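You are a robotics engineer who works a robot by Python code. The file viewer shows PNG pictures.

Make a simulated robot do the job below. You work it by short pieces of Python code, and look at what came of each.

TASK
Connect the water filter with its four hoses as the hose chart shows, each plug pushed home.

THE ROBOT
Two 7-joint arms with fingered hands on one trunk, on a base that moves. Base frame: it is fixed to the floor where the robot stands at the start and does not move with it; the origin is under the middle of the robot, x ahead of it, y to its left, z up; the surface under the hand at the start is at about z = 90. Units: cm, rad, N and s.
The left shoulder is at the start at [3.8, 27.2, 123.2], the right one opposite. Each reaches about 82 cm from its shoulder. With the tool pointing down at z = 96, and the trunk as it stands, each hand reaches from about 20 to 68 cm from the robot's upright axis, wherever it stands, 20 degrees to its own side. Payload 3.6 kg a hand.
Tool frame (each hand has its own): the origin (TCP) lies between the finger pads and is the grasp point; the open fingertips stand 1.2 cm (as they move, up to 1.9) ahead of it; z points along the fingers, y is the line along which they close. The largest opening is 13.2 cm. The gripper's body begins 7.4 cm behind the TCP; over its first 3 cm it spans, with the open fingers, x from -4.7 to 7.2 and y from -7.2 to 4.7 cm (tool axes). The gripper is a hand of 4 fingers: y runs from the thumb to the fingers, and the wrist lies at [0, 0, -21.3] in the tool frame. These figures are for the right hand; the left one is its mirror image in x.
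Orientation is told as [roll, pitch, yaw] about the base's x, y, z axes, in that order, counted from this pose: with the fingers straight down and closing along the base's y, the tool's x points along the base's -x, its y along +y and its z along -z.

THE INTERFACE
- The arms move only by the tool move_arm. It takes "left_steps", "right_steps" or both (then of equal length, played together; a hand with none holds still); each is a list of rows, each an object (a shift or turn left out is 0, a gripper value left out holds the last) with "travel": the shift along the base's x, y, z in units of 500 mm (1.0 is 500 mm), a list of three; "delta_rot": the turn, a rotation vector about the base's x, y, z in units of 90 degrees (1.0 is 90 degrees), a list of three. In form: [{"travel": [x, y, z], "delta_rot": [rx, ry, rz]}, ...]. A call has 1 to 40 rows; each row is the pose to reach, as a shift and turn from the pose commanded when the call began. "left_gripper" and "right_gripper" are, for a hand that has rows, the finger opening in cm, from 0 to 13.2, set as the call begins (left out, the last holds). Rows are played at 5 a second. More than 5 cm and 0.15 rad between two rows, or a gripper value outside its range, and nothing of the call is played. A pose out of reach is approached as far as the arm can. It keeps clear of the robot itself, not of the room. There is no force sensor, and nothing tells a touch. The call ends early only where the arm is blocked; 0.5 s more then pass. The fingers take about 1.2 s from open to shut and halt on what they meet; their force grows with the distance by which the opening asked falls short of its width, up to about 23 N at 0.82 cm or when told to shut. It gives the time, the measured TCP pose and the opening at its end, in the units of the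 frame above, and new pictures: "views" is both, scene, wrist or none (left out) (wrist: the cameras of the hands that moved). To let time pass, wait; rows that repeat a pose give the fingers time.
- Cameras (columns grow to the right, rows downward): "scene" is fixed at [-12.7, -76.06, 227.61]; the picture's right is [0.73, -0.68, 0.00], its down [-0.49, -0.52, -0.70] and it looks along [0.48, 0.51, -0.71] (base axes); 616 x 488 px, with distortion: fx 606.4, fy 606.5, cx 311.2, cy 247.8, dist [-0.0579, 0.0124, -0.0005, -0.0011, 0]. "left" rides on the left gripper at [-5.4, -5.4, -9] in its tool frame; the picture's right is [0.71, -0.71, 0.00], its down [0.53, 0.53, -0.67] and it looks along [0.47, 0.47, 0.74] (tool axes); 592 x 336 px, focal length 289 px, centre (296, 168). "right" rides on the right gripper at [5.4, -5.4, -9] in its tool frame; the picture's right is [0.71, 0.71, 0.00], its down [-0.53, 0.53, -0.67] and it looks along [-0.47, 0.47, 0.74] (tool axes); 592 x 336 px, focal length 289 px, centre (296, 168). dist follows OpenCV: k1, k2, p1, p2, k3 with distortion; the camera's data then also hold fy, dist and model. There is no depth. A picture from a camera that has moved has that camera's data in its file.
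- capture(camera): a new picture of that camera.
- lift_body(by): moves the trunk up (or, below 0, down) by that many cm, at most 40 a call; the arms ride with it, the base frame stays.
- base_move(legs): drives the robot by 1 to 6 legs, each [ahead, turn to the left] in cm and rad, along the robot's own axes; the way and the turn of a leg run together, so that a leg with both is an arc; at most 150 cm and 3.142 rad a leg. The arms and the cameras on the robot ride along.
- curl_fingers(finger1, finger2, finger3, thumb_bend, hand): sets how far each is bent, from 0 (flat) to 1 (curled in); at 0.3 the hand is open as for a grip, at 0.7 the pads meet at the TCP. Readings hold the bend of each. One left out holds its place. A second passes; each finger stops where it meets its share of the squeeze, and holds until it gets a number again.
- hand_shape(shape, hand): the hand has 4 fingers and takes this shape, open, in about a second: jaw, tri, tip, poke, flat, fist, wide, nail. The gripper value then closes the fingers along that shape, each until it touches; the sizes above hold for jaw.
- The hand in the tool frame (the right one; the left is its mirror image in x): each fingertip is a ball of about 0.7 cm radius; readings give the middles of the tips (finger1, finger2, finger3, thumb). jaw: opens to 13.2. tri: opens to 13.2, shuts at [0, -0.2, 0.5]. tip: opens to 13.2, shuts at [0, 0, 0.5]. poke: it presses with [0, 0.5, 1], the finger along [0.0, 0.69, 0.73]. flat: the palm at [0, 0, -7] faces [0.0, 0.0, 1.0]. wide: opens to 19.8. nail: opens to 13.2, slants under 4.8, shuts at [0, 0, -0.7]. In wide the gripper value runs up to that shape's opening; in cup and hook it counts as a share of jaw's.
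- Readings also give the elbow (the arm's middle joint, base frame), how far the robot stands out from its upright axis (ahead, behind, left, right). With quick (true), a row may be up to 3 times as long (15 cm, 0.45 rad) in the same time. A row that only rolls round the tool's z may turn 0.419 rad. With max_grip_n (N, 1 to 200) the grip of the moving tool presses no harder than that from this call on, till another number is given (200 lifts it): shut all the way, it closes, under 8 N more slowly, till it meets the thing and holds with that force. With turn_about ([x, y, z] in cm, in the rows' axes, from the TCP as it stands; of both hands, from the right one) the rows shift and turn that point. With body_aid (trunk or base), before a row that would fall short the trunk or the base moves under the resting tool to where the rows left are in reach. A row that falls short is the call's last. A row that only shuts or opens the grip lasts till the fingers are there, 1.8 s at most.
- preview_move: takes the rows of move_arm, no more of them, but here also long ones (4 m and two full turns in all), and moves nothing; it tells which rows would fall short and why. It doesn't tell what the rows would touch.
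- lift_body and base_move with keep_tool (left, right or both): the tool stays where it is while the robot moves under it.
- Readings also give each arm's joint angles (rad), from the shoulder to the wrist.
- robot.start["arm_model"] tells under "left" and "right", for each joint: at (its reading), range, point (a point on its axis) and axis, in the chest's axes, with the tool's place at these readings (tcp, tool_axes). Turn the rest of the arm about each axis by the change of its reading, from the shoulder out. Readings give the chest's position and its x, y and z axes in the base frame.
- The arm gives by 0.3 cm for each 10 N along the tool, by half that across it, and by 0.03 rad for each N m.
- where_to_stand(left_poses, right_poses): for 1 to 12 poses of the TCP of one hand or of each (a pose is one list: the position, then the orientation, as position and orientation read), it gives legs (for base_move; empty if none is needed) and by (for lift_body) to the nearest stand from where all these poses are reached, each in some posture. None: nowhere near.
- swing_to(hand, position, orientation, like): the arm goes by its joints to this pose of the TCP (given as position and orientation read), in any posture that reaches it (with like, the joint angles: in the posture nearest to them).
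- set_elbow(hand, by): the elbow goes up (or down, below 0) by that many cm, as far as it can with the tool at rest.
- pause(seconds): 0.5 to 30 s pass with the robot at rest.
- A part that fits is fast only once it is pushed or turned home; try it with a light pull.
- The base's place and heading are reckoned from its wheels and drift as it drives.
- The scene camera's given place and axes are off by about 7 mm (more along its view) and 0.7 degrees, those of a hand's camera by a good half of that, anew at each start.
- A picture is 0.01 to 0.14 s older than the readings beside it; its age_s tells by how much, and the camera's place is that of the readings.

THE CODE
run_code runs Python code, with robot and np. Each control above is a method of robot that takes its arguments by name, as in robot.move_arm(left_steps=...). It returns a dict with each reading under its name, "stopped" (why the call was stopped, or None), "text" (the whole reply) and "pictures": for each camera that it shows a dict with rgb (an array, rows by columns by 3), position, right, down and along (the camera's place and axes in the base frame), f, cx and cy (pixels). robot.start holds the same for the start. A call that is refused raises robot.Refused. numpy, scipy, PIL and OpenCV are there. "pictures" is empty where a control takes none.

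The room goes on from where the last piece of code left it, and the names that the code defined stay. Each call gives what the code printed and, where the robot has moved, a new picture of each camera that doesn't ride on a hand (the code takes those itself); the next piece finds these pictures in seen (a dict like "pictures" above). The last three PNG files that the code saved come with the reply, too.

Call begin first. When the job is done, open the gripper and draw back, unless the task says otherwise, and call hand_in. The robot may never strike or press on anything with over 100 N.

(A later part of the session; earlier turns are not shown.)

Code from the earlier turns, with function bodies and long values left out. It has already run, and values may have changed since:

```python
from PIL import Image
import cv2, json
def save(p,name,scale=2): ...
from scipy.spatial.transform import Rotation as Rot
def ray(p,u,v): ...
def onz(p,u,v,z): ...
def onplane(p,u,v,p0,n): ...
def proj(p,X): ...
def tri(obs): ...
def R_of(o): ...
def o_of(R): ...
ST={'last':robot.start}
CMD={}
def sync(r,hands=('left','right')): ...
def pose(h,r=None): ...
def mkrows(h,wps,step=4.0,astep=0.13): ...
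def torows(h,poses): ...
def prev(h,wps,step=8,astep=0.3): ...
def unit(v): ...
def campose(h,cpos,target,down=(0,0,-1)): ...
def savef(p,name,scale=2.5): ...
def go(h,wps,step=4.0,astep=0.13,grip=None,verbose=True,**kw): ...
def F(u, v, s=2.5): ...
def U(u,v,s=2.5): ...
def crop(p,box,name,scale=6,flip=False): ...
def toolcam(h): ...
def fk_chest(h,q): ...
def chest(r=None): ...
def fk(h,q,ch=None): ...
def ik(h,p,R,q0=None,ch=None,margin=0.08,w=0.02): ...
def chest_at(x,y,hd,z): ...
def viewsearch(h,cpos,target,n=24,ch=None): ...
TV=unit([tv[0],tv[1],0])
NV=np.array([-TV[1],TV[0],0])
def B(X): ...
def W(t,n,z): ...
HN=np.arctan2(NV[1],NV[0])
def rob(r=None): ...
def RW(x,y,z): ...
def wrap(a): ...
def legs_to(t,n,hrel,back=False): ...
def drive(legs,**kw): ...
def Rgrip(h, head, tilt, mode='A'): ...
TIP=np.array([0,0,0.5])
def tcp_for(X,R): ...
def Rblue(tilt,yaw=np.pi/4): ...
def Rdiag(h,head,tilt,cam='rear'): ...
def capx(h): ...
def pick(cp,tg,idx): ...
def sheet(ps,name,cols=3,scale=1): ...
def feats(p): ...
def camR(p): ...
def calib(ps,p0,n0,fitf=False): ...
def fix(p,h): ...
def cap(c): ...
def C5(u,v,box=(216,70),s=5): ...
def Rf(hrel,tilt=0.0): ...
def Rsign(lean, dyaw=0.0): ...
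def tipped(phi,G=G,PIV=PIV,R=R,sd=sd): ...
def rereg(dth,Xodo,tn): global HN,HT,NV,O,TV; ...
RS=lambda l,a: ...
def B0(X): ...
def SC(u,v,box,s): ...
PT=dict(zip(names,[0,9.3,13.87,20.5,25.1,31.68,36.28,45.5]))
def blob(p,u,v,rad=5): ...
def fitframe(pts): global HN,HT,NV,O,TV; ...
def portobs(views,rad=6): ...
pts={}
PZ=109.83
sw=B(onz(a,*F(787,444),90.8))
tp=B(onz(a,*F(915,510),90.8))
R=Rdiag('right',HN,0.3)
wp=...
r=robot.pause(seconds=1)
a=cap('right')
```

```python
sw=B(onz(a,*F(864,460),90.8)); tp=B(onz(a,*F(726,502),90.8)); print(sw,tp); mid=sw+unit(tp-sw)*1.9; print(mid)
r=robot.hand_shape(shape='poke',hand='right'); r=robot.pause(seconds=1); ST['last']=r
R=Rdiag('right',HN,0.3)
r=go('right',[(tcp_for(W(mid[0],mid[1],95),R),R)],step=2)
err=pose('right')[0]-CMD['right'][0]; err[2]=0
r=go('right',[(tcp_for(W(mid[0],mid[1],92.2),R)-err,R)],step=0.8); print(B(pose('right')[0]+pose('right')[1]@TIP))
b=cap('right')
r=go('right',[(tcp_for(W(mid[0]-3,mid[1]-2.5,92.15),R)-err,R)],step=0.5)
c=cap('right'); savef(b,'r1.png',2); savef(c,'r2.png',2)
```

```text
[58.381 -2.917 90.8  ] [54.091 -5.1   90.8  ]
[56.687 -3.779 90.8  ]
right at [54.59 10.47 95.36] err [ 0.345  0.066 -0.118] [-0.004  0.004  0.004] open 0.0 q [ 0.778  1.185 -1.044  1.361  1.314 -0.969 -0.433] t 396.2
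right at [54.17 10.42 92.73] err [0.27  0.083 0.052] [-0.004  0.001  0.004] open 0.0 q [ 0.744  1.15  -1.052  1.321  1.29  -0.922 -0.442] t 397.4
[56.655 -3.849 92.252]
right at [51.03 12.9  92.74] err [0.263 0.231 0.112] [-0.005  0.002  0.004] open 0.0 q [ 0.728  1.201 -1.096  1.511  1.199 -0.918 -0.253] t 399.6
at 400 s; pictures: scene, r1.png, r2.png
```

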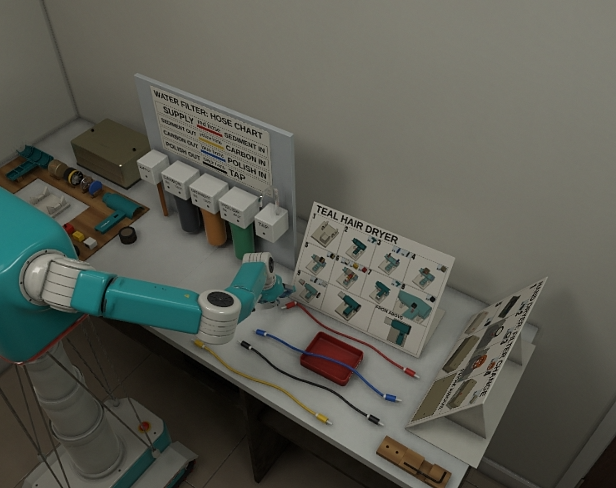

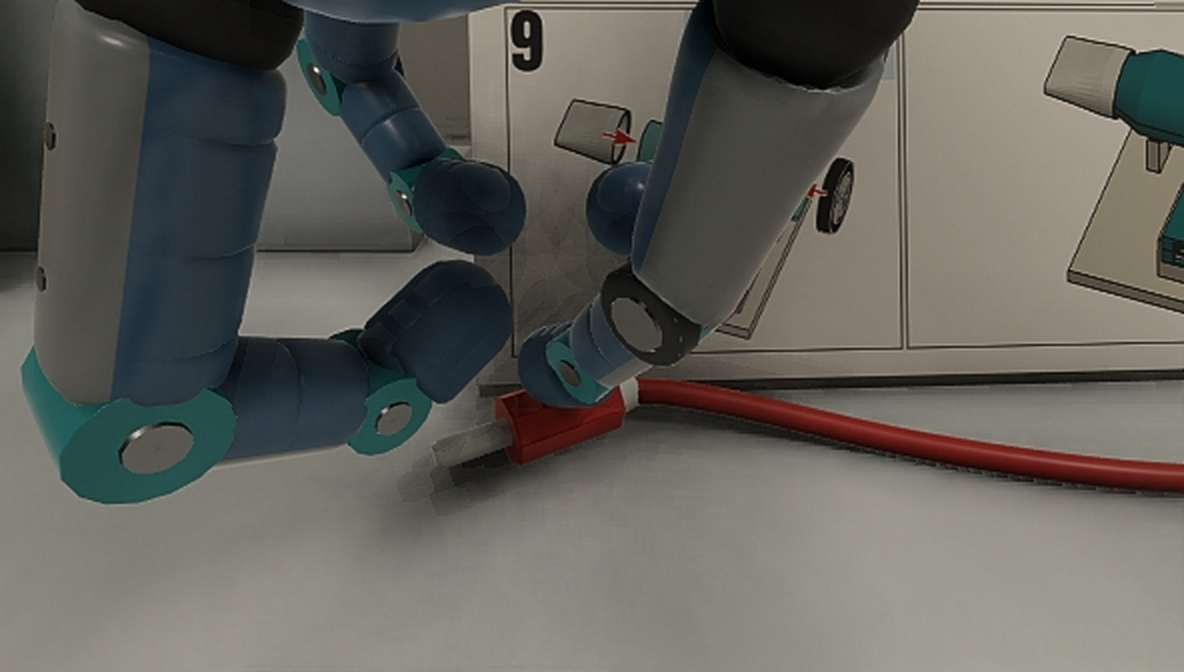

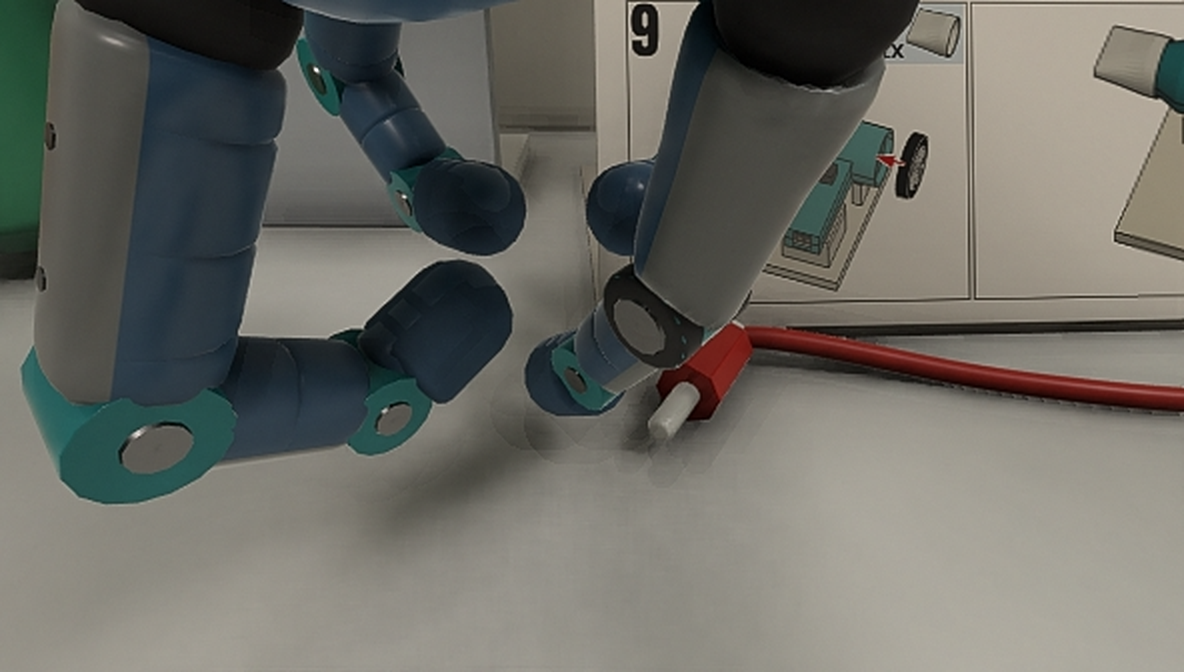

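```python
sw=onz(c,*F(737,332,2),90.8); tp=onz(c,*F(660,430,2),90.8); print(B(sw),B(tp),np.linalg.norm(tp-sw))
ax=unit(tp-sw); hd=np.arctan2(ax[1],ax[0]); print(wrap(hd-HN))
def goto(h,X,R,tol=0.08,n=3,**kw):
    # bring the fingertips' middle to X, correcting the steady error seen in the readings
    tgt=tcp_for(X,R); r=go(h,[(tgt+ERR[h],R)],verbose=False,**kw)
    for i in range(n):
        e=tgt-pose(h)[0]
        if np.linalg.norm(e)<tol: break
        ERR[h]=np.clip(ERR[h]+e,-0.6,0.6); r=go(h,[(tgt+ERR[h],R)],verbose=False,step=kw.get('step',4))
    p_,R_=pose(h); print(h,'tips at',B(p_+R_@TIP),'err',p_-tgt,'ang',Rot.from_matrix(R_@R.T).as_rotvec(),'open',r[h+'_opening'],'q',np.round(r[h+'_joint angles'],2),'t',r['clock']); return r
ERR={'left':np.zeros(3),'right':np.zeros(3)}
r=go('right',[(tcp_for(W(55,-10,97),R),R)],step=2)
r=robot.hand_shape(shape='jaw',hand='right'); ST['last']=r
R=Rdiag('right',hd,-0.15,'front')
Xg=sw+ax*2.9
r=go('right',[(tcp_for(Xg+[0,0,5]+ax*1.5,R),R)],grip=3.3); r=robot.pause(seconds=0.8); ST['last']=r
r=goto('right',Xg+[0,0,2.2]+ax*0.2,R,step=1.5)
a=cap('right'); savef(a,'r.png',2.5)
```

```text
[58.101 -2.938 90.8  ] [55.638 -6.995 90.8  ] 4.74631508395284
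2.595831850668633
right at [48.08 10.7  97.24] err [ 0.278  0.112 -0.238] [-0.005  0.002  0.004] open 0.0 q [ 0.702  1.381 -1.049  1.719  1.25  -0.951 -0.213] t 400.9
right at [51.58 10.8  96.31] err [0.305 0.177 0.016] [0.001 0.001 0.001] open 5.12 q [ 0.819  1.176 -1.04   1.417  1.286 -1.208  0.182] t 403.3
right tips at [56.487 -5.59  92.965] err [-0.003  0.003 -0.034] ang [0.003 0.001 0.004] open 3.23 q [ 0.8   1.11 -1.05  1.31  1.27 -1.16  0.13] t 406.0
at 406 s; pictures: scene, r.png
```

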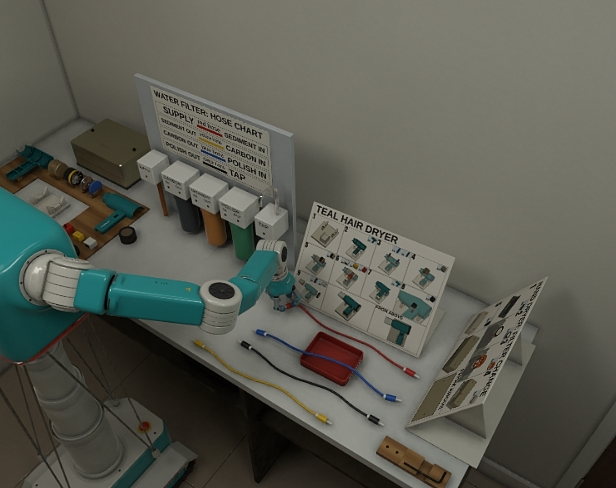

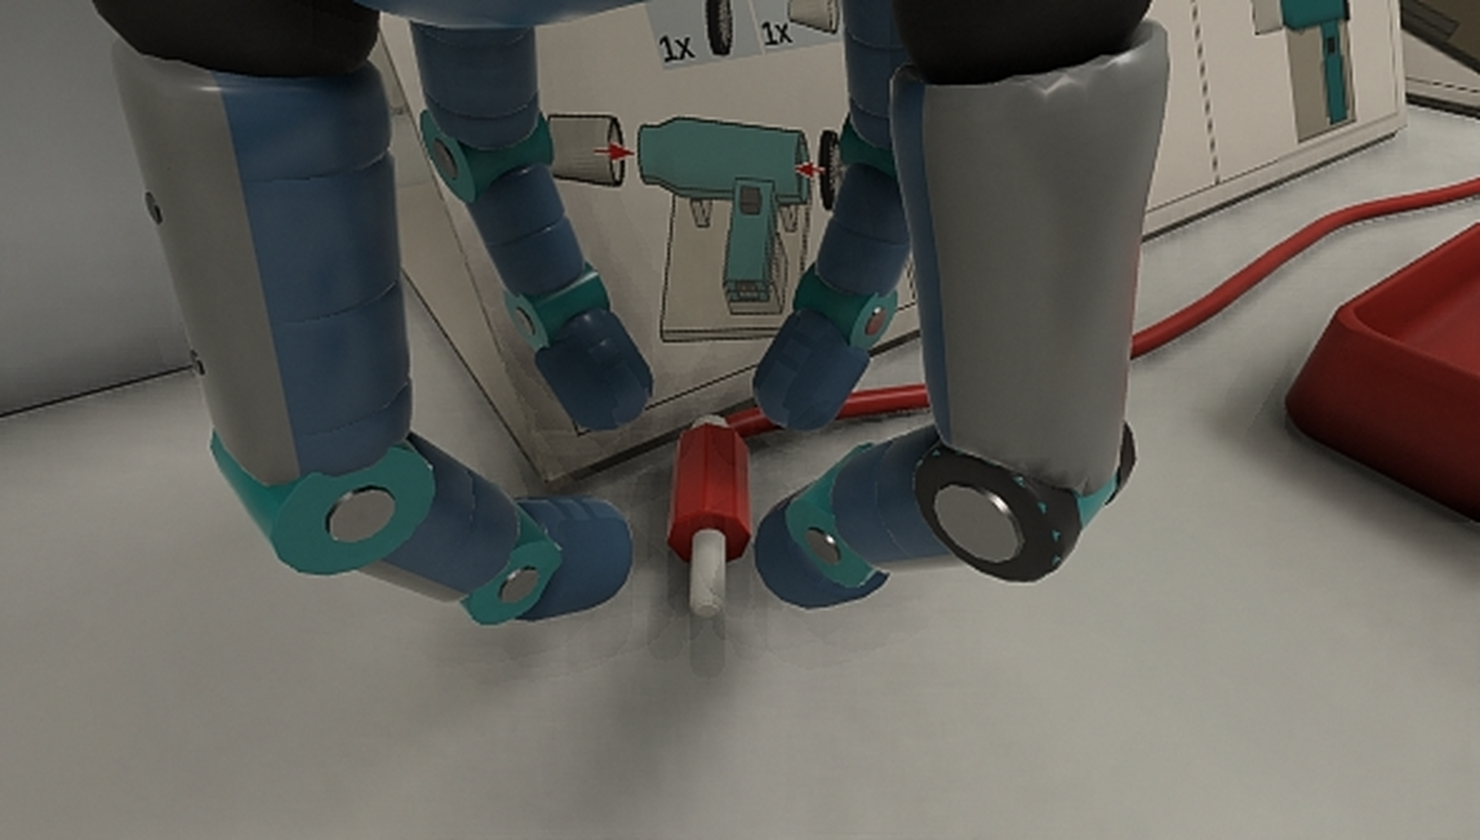

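```python
Xg=sw+ax*3.0; Xg[2]=91.12
r=go('right',[(tcp_for(Xg,R)+ERR['right'],R)],step=0.7)
r=go('right',[(None,None)],grip=0); r=robot.pause(seconds=0.7); ST['last']=r; print(r['right_fingertips'])
R2=Rdiag('right',HN+np.pi/2+0.3,-0.15,'front')
r=go('right',[(tcp_for(Xg+[0,0,1.2]+ax*1.5,R),R),(tcp_for(W(49,-9.5,92.3),R2),R2)],step=0.8,astep=0.08)
a=cap('right'); savef(a,'r.png',2); print(r['right_fingertips'])
```

```text
right at [52.65 10.22 91.64] err [ 0.358  0.136 -0.059] [0.003 0.001 0.004] open 3.23 q [ 0.785  1.077 -1.058  1.255  1.258 -1.129  0.106] t 406.9
right at [52.65 10.25 91.66] err [ 0.358  0.166 -0.039] [ 0.001 -0.     0.004] open 1.34 q [ 0.784  1.08  -1.056  1.26   1.257 -1.129  0.108] t 408.6
[[0.71, 0.0, 0.32], [-0.02, 1.66, 0.43], [-1.53, -0.04, 0.46], [-0.06, -0.62, 0.21]]
right at [47.26 16.79 92.58] err [ 0.271  0.153 -0.214] [-0.002  0.002 -0.004] open 1.34 q [ 0.775  1.03  -1.037  1.52   1.11  -1.36   1.126] t 412.3
[[0.7, 0.01, 0.28], [-0.02, 1.66, 0.43], [-1.53, -0.04, 0.46], [-0.06, -0.62, 0.21]]
at 413 s; pictures: scene, r.png
```

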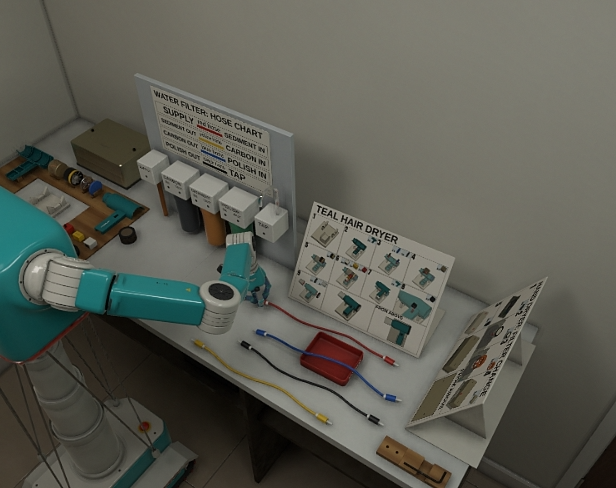

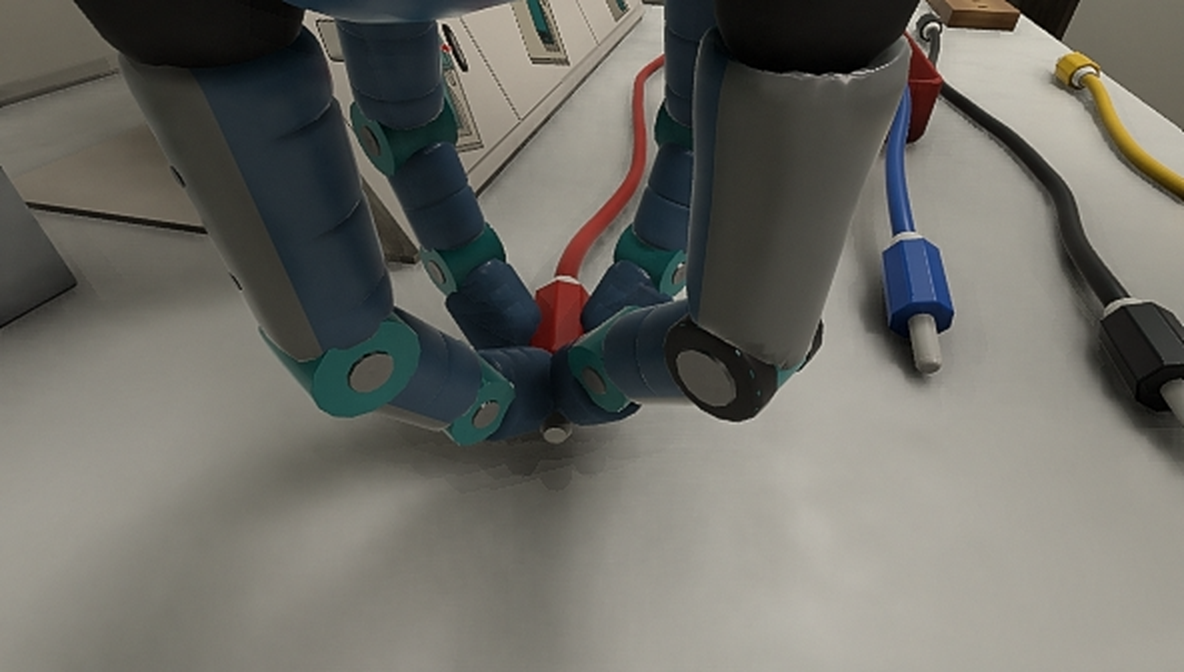

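```python
R3=Rdiag('right',HN+np.pi/2+0.15,-0.1,'front')
r=go('right',[(tcp_for(W(35,-13,92.5),R3),R3),(tcp_for(W(20,-16,92.3),R3),R3),(tcp_for(W(19.5,-16,91.3),R3),R3)],step=1.3,astep=0.08)
r=go('right',[(None,None)],grip=4)
r=go('right',[(tcp_for(W(20,-17,99),R3),R3)],step=2)
Rm=Rdiag('right',HN,0.1); R=Rdiag('right',HN+np.pi/2+0.15,0.2)
r=go('right',[(tcp_for(W(22,-18,99),Rm),Rm),(tcp_for(W(22,-16,96),R),R)],astep=0.14)
a=cap('right'); savef(a,'r.png',2.5)
```

```text
right at [34.02 44.01 91.62] err [ 0.237  0.233 -0.178] [0.002 0.002 0.004] open 1.34 q [ 0.887  0.45  -1.159  1.625  0.935 -1.634  1.871] t 417.9
right at [33.99 43.98 91.59] err [ 0.207  0.203 -0.208] [0.003 0.001 0.005] open 4.14 q [ 0.887  0.45  -1.159  1.627  0.935 -1.632  1.871] t 419.0
right at [33.21 43.23 99.44] err [ 0.283  0.173 -0.058] [0.003 0.001 0.003] open 4.06 q [ 0.99   0.534 -1.103  1.819  1.086 -1.763  1.979] t 420.2
right at [34.77 41.54 96.38] err [ 0.346  0.332 -0.11 ] [-0.003 -0.     0.008] open 4.06 q [ 1.147  0.806 -1.433  1.815  1.379 -1.126 -1.283] t 425.4
at 425 s; pictures: scene, r.png
```

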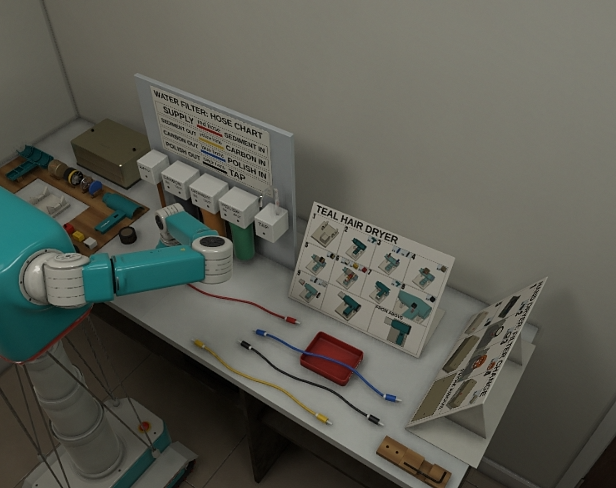

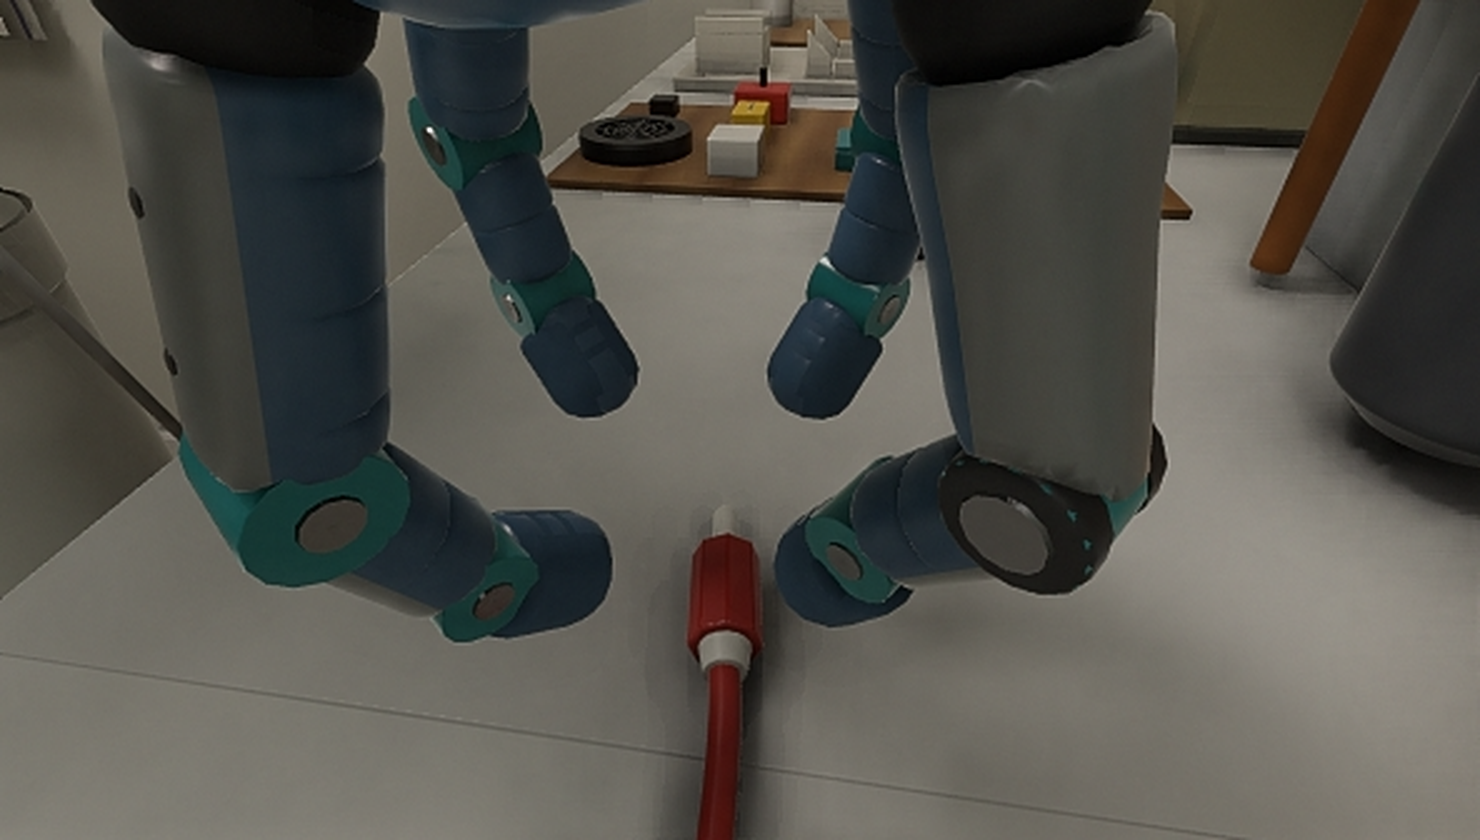

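```python
ZT=90.87
def plugpose(p,tip_px,rear_px,z=90.82):
    tip=onz(p,*tip_px,z); rear=onz(p,*rear_px,z); ax=unit(tip-rear); print('plug rear',B(rear),'len',round(np.linalg.norm(tip-rear),2),'hrel',round(wrap(np.arctan2(ax[1],ax[0])-HN),3)); return rear,ax
def pick(rear,ax,tilt=0.2,s=0.5,tag='g'):
    R=Rdiag('right',np.arctan2(ax[1],ax[0]),tilt); X=rear+ax*s
    goto('right',[X[0],X[1],93.0],R,step=1.5,grip=3.6)
    goto('right',[X[0],X[1],ZT+1.77*np.sin(tilt)+0.03],R,step=0.6,n=1)
    a=cap('right')
    go('right',[(tcp_for([X[0],X[1],ZT+0.6*np.sin(tilt)],R)+ERR['right'],R)],step=0.04,grip=0,verbose=False)
    r=robot.pause(seconds=1.2); ST['last']=r; print(r['right_fingertips'])
    b=cap('right')
    r=go('right',[(tcp_for([X[0],X[1],94],R)+ERR['right'],R)],step=0.7); print(r['right_fingertips'])
    c=cap('right')
    ims=[np.asarray(p_['rgb'])[::-1,::-1][90:270,196:366] for p_ in (a,b,c)]
    Image.fromarray(np.hstack(ims).astype(np.uint8)).resize((1530,540),Image.BICUBIC).save(tag+'.png'); return R,c
rear,ax=plugpose(a,F(724,508),F(724,664))
R,c=pick(rear,ax)
```

```text
plug rear [ 22.418 -15.26   90.82 ] len 4.49 hrel 1.744
right tips at [ 21.958 -15.328  92.93 ] err [ 0.025 -0.025 -0.07 ] ang [-0.004  0.    -0.002] open 3.66 q [ 1.1   0.77 -1.45  1.75  1.35 -1.09 -1.33] t 427.8
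right tips at [ 21.975 -15.342  91.24 ] err [ 0.015 -0.045 -0.012] ang [-0.004  0.    -0.002] open 3.66 q [ 1.08  0.74 -1.47  1.71  1.33 -1.06 -1.35] t 428.9
[[1.01, -0.04, 0.42], [-0.06, 1.51, 0.4], [-1.51, 0.0, 0.5], [-0.01, -1.16, 0.35]]
right at [34.92 41.35 94.31] err [ 0.258  0.084 -0.225] [-0.002 -0.001 -0.002] open 1.6 q [ 1.127  0.784 -1.459  1.77   1.367 -1.091 -1.323] t 433.4
[[1.01, -0.04, 0.42], [-0.06, 1.51, 0.4], [-1.51, 0.0, 0.5], [-0.01, -1.16, 0.35]]
at 434 s; pictures: scene, g.png
```

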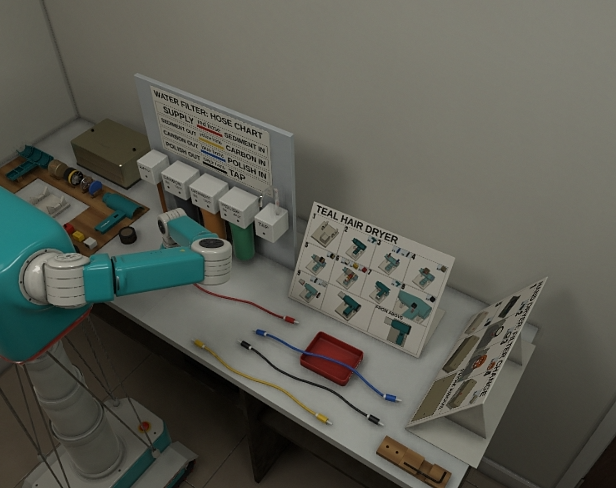

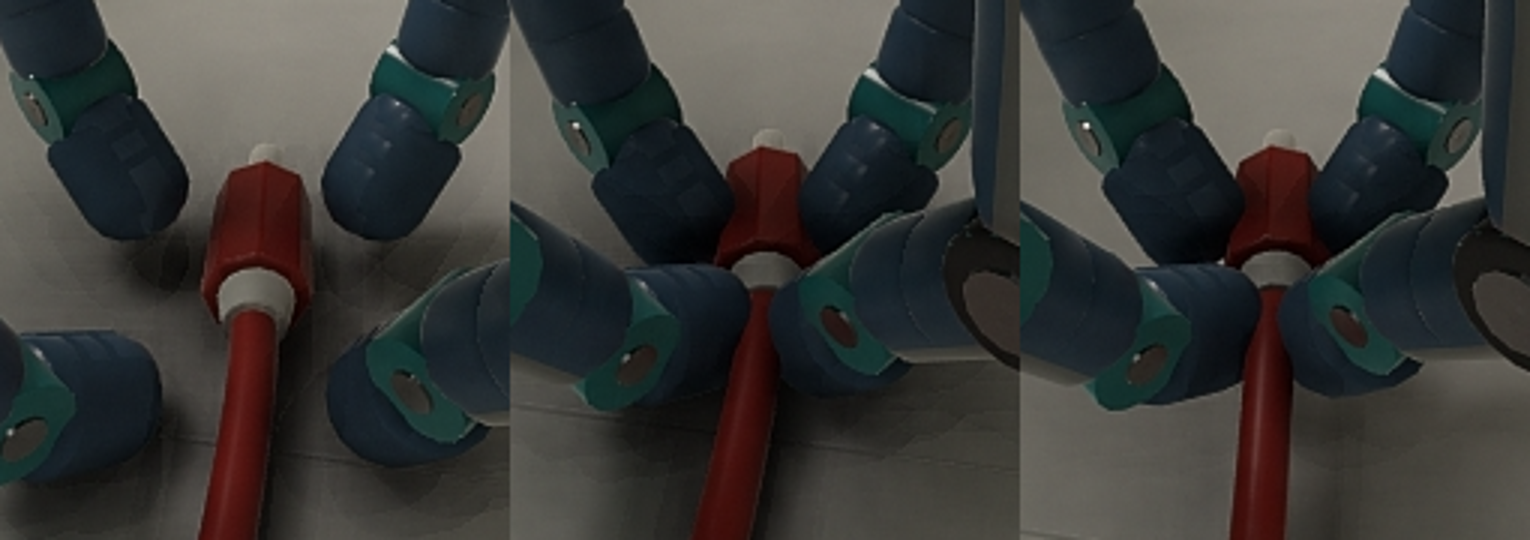

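```python
def sidepose(tp,dist=22,nn=-6.5,dz=8.5,off=0.33,roll=0.0):
    cp=W(tp-dist,nn,PZ+dz); d=unit(W(tp,-1,PZ)-cp); up=unit(np.array([0,0,1.])-d*d[2]); up=Rot.from_rotvec(d*roll).as_matrix()@up
    al=d*np.cos(off)+up*np.sin(off)
    return campose('left',cp,cp+al,down=up*np.cos(off)-d*np.sin(off))
print(ST['last']['left_joint angles'],B(CMD['left'][0]),o_of(CMD['left'][1]))
for tp_ in (0,20.5,45.5):
    for roll in (-0.8,0,0.8):
        p,R_=sidepose(tp_,roll=roll); best=[]
        for q7 in (-2,0,2):
            q,e=ik('left',p,R_,q0=[1.5,1.2,-1.5,1.5,-1.0,1.0,q7]); best.append((round(e,2),q.round(2).tolist()))
        best.sort(); print(tp_,roll,'tcp',B(p).round(1),'wrist',B(p-21.3*R_[:,2]).round(1),best[0])
```

```text
[2.379, 1.873, -1.667, 1.988, -1.002, 1.974, -1.534] [-34.32  -27.769 139.61 ] [ 0.048 -0.069 -0.394]
0 -0.8 tcp [-11.5  -1.3 116.7] wrist [-28.8   0.5 129. ] (np.float64(0.0), [1.29, 0.98, -1.29, 1.16, -0.58, 1.23, 1.84])
0 0 tcp [-10.6  -3.6 117.7] wrist [-25.5  -7.4 132.3] (np.float64(0.0), [1.31, 1.19, -1.29, 1.66, -0.92, 0.82, 1.5])
0 0.8 tcp [-10.3  -6.2 116.7] wrist [-24.7 -15.9 129. ] (np.float64(0.0), [1.29, 1.36, -1.43, 2.03, -1.51, 0.34, 1.32])
20.5 -0.8 tcp [  9.   -1.3 116.7] wrist [ -8.3   0.5 129. ] (np.float64(0.0), [1.42, 0.6, -1.33, 1.13, -0.7, 0.95, 2.11])
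20.5 0 tcp [  9.9  -3.6 117.7] wrist [ -5.   -7.4 132.3] (np.float64(0.0), [1.55, 0.73, -1.46, 1.56, -1.21, 0.62, 2.01])
20.5 0.8 tcp [ 10.2  -6.2 116.7] wrist [ -4.2 -15.9 129. ] (np.float64(0.0), [1.03, 0.61, -0.91, 1.9, -2.26, 0.96, 1.82])
45.5 -0.8 tcp [ 34.   -1.3 116.7] wrist [ 16.7   0.5 129. ] (np.float64(2.66), [1.67, -0.22, -1.6, 0.19, -0.33, 0.92, 2.02])
45.5 0 tcp [ 34.9  -3.6 117.7] wrist [ 20.   -7.4 132.3] (np.float64(0.0), [1.74, -0.15, -1.43, 0.52, -1.03, 0.74, 1.85])
45.5 0.8 tcp [ 35.2  -6.2 116.7] wrist [ 20.8 -15.9 129. ] (np.float64(0.0), [1.45, -0.07, -1.14, 1.09, -2.33, 0.79, 2.0])
at 434 s; pictures: none, as the robot has not moved
```

```python
r=go('left',[(W(-28,-22,132),R_of([0,0,0.7])),(W(-26,-18,128),R_of([0,0,2.0]))],grip=0.5)
p,R_=sidepose(0,dist=25)
rr=prev('left',[(p+[0,0,5]-NV*4,R_),(p,R_)])
r=go('left',[(p+[0,0,5]-NV*4,R_),(p,R_)],step=3)
TI=0.2
def Rin(hrel=0.0,tilt=None): return Rdiag('right',HN+hrel,TI if tilt is None else tilt)
wp=[(tcp_for(W(14,-18,100),Rin(1.5)),Rin(1.5)),(tcp_for(W(5,-17,107),Rin(0.8)),Rin(0.8)),(tcp_for(W(0,-10,110),Rin(0)),Rin(0))]
r=go('right',wp,step=1.3,astep=0.08); print(r['right_fingertips'])
r=robot.pause(seconds=0.5); ST['last']=r
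a=cap('right'); b=cap('left'); savef(a,'r.png',2); savef(b,'l.png',2.5)
```

```text
left at [ 21.67  87.86 127.73] err [ 0.465  0.362 -0.27 ] [ 0.002  0.001 -0.002] open 0.37 q [ 2.21   1.51  -1.946  1.977 -1.065  1.487  0.948] t 437.8
every row is in reach
left fingertips at the last pose, as now bent (base frame): [[37.7, 78.5, 117.1], [38.0, 77.8, 118.0], [39.2, 78.3, 118.0], [38.8, 79.1, 117.1]]
left at [ 38.16  78.87 117.96] err [ 0.377  0.263 -0.152] [-0.004  0.002  0.   ] open 0.37 q [ 1.663  1.255 -1.847  1.62  -0.37   0.728  1.035] t 440.7
right at [ 35.27  64.37 110.33] err [ 0.297  0.3   -0.16 ] [-0.001  0.002  0.003] open 1.59 q [ 1.532  0.11  -1.222  1.239  1.265 -1.564  0.609] t 446.7
[[1.01, -0.04, 0.42], [-0.06, 1.51, 0.4], [-1.51, 0.0, 0.5], [-0.02, -1.03, 0.36]]
at 448 s; pictures: scene, r.png, l.png
```

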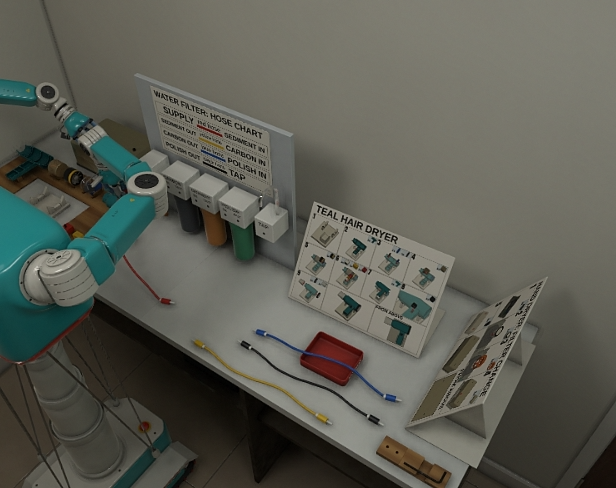

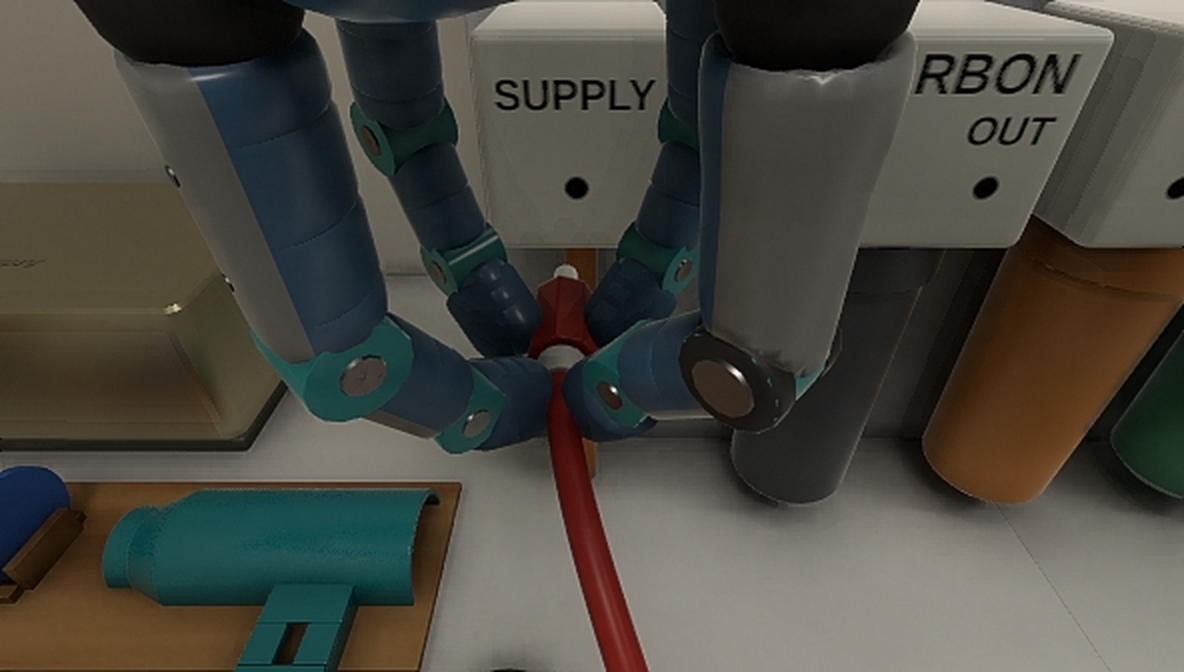

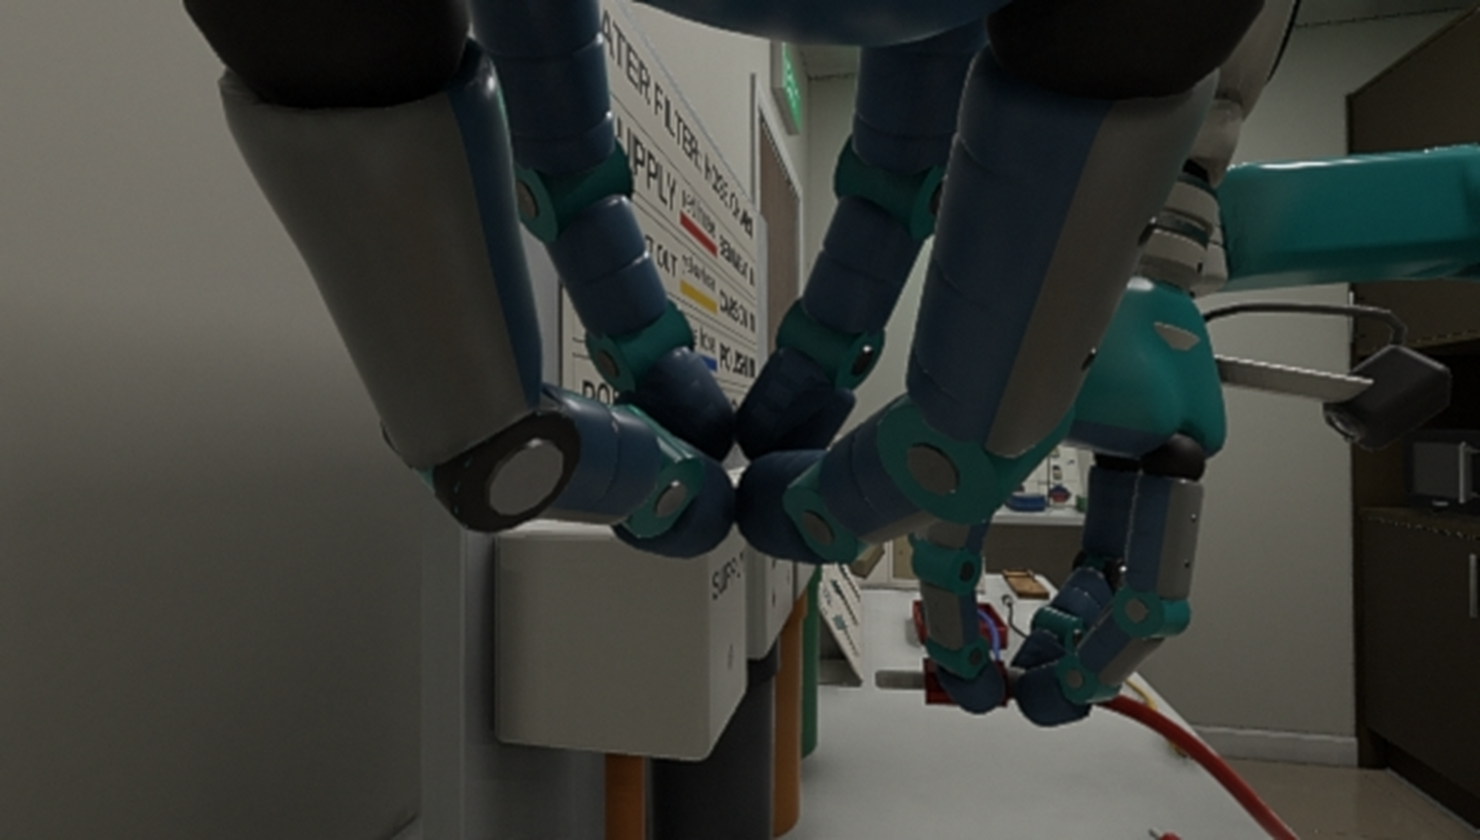

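```python
p,R_=sidepose(0,dist=21,nn=-10,dz=7); r=go('left',[(p,R_)],step=2)
r=goto('right',W(PT['SUP'],-6.0,PZ),Rin(0),step=1)
def zoom(p,X,half=(40,28),s=12,marks=()):
    # flipped crop round the world point X; returns the picture and the map back to raw pixels
    u,v=proj(p,X); fu,fv=591-u,335-v; x0,y0=int(round(fu-half[0])),int(round(fv-half[1]))
    im=Image.fromarray(np.asarray(p['rgb'])[::-1,::-1].astype(np.uint8)).crop((x0,y0,x0+2*half[0],y0+2*half[1])).resize((2*half[0]*s,2*half[1]*s),Image.BICUBIC)
    arr=np.clip((np.asarray(im).astype(float)/255)**0.8*255*1.15,0,255).astype(np.uint8).copy()
    for M,col in marks:
        a_,b_=proj(p,M); cv2.drawMarker(arr,(int(round((591-a_-x0+.5)*s-.5)),int(round((335-b_-y0+.5)*s-.5))),col,cv2.MARKER_CROSS,14,1)
    back=lambda x,y:(591-(x0+(x+.5)/s-.5),335-(y0+(y+.5)/s-.5))
    return arr,back
def look2(port,name='z.png',marks=None):
    global LA,LB,BA,BB
    r=robot.pause(seconds=0.5); ST['last']=r
    LA=cap('right'); LB=cap('left'); H=W(PT[port],0,PZ); mk=[(H,(0,255,0))]+(marks or [])
    za,BA=zoom(LA,H-NV*1.5,half=(30,35),s=10,marks=mk); zb,BB=zoom(LB,H-NV*2,half=(45,35),s=10,marks=mk)
    Image.fromarray(np.hstack([za,zb])).save(name)
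look2('SUP')
```

```text
left at [ 37.62  75.25 116.82] err [ 0.407  0.199 -0.067] [ 0.004 -0.004  0.002] open 0.37 q [ 1.754  1.258 -1.974  1.852 -0.44   0.367  1.26 ] t 450.3
right tips at [  0.018  -6.037 109.83 ] err [-0.013 -0.105 -0.   ] ang [-0.    -0.001  0.005] open 1.59 q [ 1.55  0.07 -1.21  1.05  1.26 -1.52  0.47] t 452.7
at 453 s; pictures: scene, z.png
```

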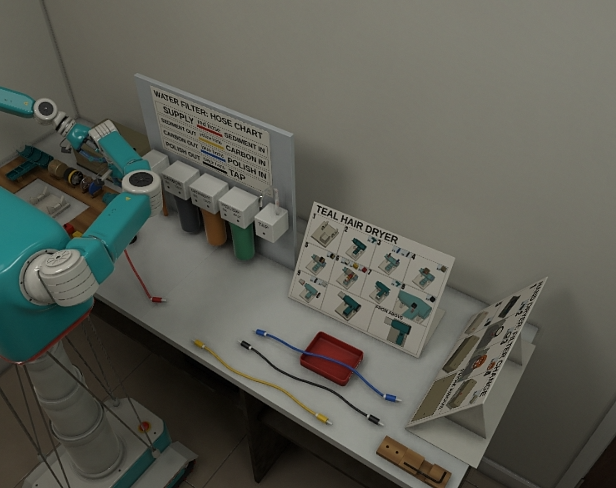

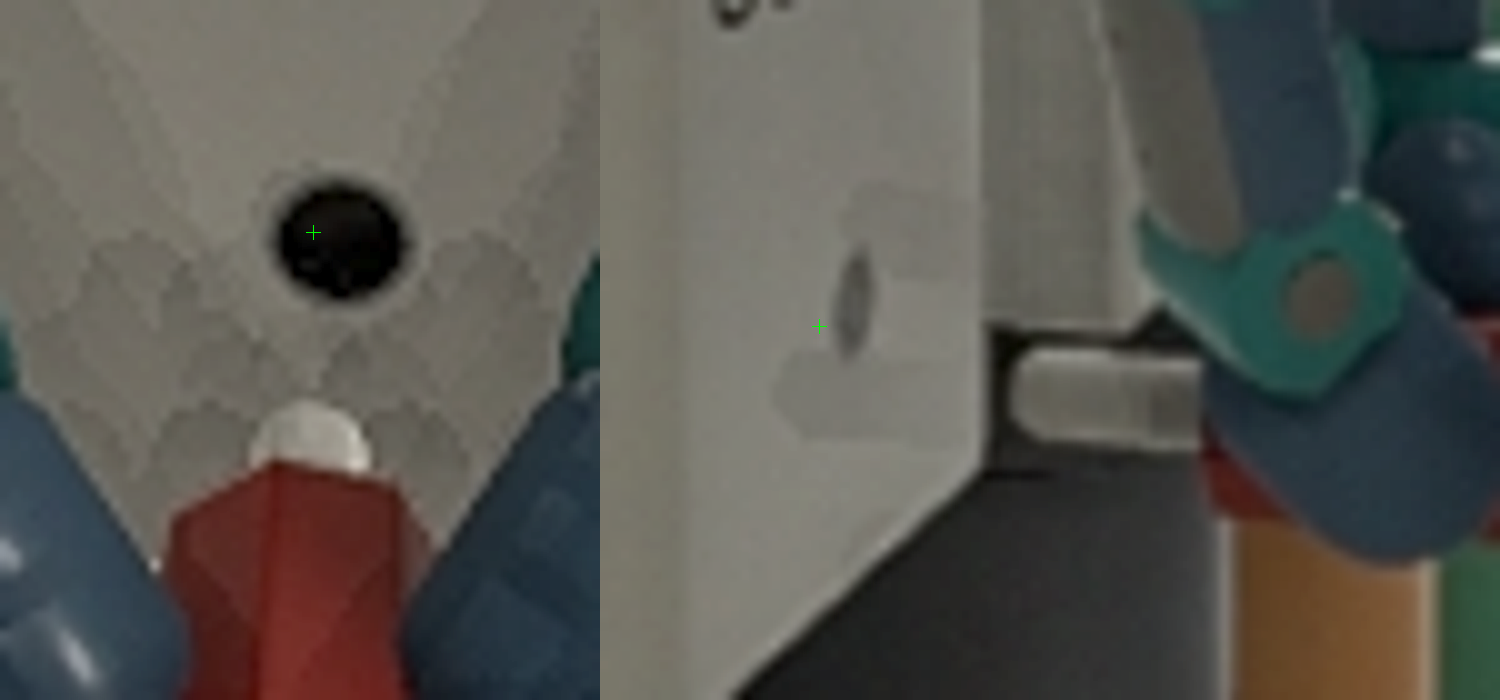

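```python
def anchored(p,uv,H):
    o,d=ray(p,*uv); q=dict(p); v=H-o; q['position']=o+(v-d*(v@d)); return q
def measure(port,holeA,holeB,pts):
    H=W(PT[port],0,PZ); A=anchored(LA,BA(*holeA),H); Bq=anchored(LB,BB(holeB[0]-600,holeB[1]),H); out={}
    for n,(a_,b_) in pts.items():
        oa,da=ray(A,*BA(*a_)); ob,db=ray(Bq,*BB(b_[0]-600,b_[1]))
        # the wrist view gives the sideways place, the side view the rest
        na=unit(np.cross(da,A['down'])); X=ob+db*((oa-ob)@na)/(db@na)
        X2,e=tri([(A,*BA(*a_)),(Bq,*BB(b_[0]-600,b_[1]))])
        out[n]=B(X)-B(H); print(n,'t,n,z from hole',out[n].round(2),'| full tri',(B(X2)-B(H)).round(2),e.round(2))
    return out
m=measure('SUP',(342,241),(853,304),dict(tip=((312,445),(1012,392)),base=((305,590),(1205,402))))
print('axis',unit(m['tip']-m['base']))
```

```text
tip t,n,z from hole [-0.13 -1.39 -0.48] | full tri [-0.13 -1.41 -0.51] [0.04 0.04]
base t,n,z from hole [-0.11 -2.93 -0.37] | full tri [-0.1  -2.96 -0.43] [0.07 0.07]
axis [-0.018  0.997 -0.071]
at 453 s; pictures: none, as the robot has not moved
```

```python
def nudge(m,gap,axis=None,step=0.4,port=None):
    # turn about the stem's tip so that the axis is square to the face, and put the tip 'gap' before the hole
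    H=W(PT[port],0,PZ); tipw=H+m[0]*TV+m[1]*NV+np.array([0,0,m[2]]); p,R=CMD['right']; pm=pose('right')[0]
    Q=np.eye(3)
    if axis is not None:
        aw=unit(axis[0]*TV+axis[1]*NV+np.array([0,0,axis[2]])); rv=np.cross(aw,NV); Q=Rot.from_rotvec(rv).as_matrix()
    pnew=(H-NV*gap)+Q@(pm-tipw)
    return go('right',[(p+(pnew-pm),Q@R)],step=step,astep=0.03)
r=nudge(m['tip'],0.4,axis=[-0.01,1,-0.06],port='SUP')
look2('SUP')
```

```text
right at [ 39.73  65.18 110.41] err [ 0.321  0.122 -0.136] [-0.004  0.003 -0.002] open 1.59 q [ 1.552  0.075 -1.227  1.065  1.223 -1.504  0.497] t 454.1
at 455 s; pictures: scene, z.png
```

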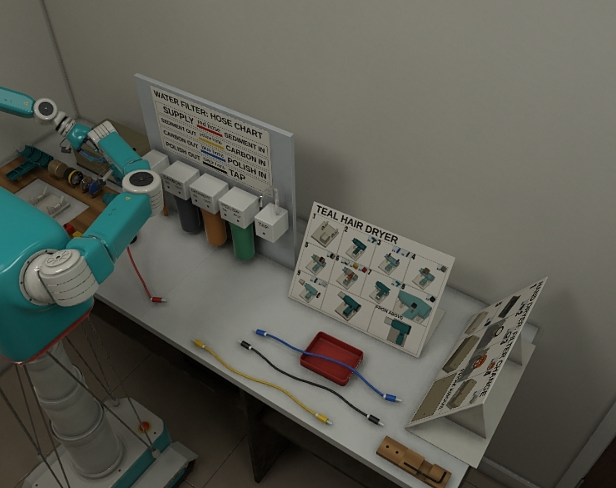

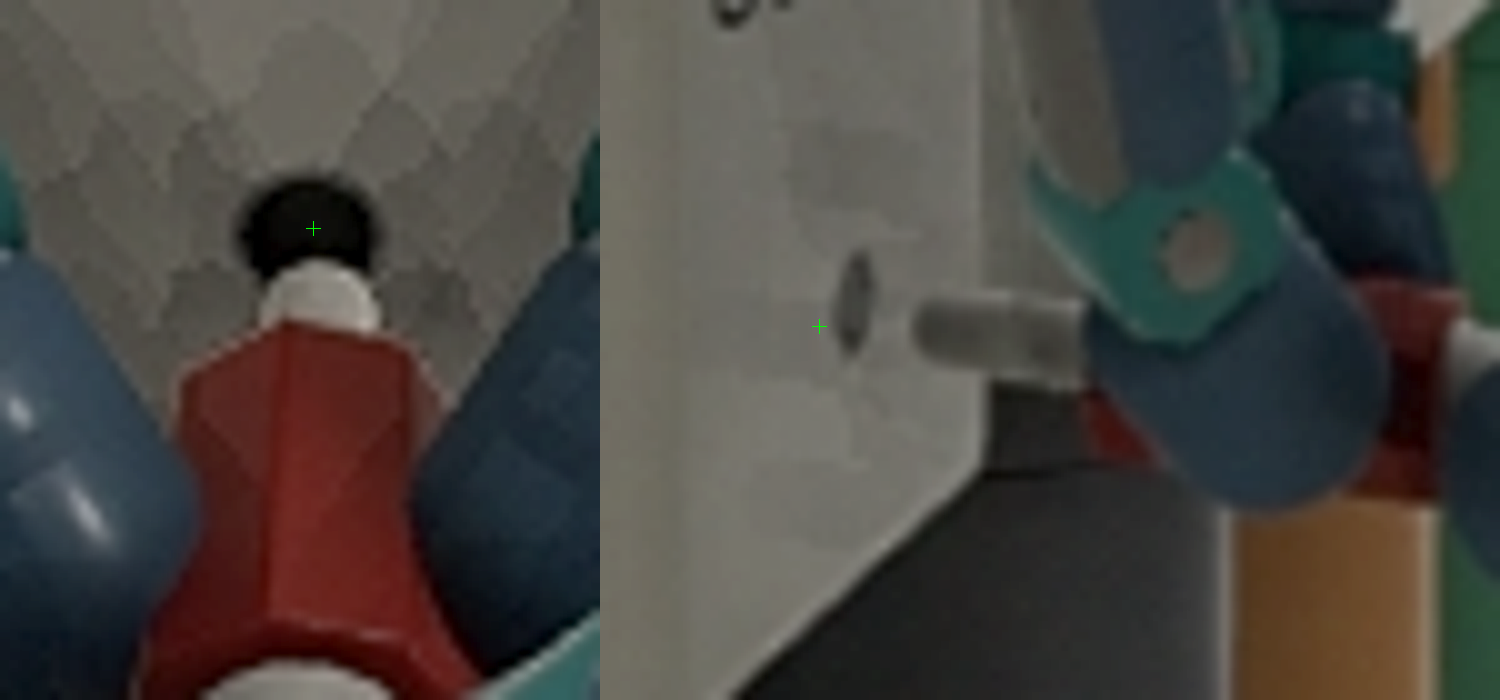

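```python
m=measure('SUP',(309,237),(853,304),dict(tip=((321,302),(911,326)),base=((313,452),(1088,345))))
print('axis',unit(m['tip']-m['base']))
r=nudge(m['tip'],0.2,port='SUP',step=0.2)
look2('SUP','z1.png')
p0,R0_=CMD['right']; e0=pose('right')[0]-p0
def push(d,step=0.15):
    p,R=CMD['right']; r=go('right',[(p+NV*d,R)],step=step,verbose=False)
    e=pose('right')[0]-CMD['right'][0]-e0
    print('cmd adv',round((CMD['right'][0]-p0)@NV,2),'lag t,n,z',np.array([e@TV,e@NV,e[2]]).round(2),'ang',Rot.from_matrix(pose('right')[1]@R.T).as_rotvec(),r['right_fingertips']); return r
r=push(0.7); look2('SUP','z2.png')
```

```text
tip t,n,z from hole [ 0.08 -0.47 -0.14] | full tri [ 0.08 -0.47 -0.15] [0.01 0.01]
base t,n,z from hole [ 0.08 -1.94 -0.11] | full tri [ 0.08 -1.97 -0.18] [0.07 0.07]
axis [ 0.     1.    -0.018]
right at [ 40.12  65.27 110.48] err [ 0.471  0.075 -0.206] [-0.004  0.003 -0.002] open 1.59 q [ 1.559  0.068 -1.223  1.038  1.227 -1.503  0.482] t 455.3
cmd adv 0.7 lag t,n,z [ 0.01 -0.17 -0.04] ang [-0.004  0.005 -0.002] [[1.01, -0.04, 0.42], [-0.06, 1.51, 0.4], [-1.51, 0.0, 0.5], [-0.02, -1.03, 0.36]]
at 458 s; pictures: scene, z1.png, z2.png
```

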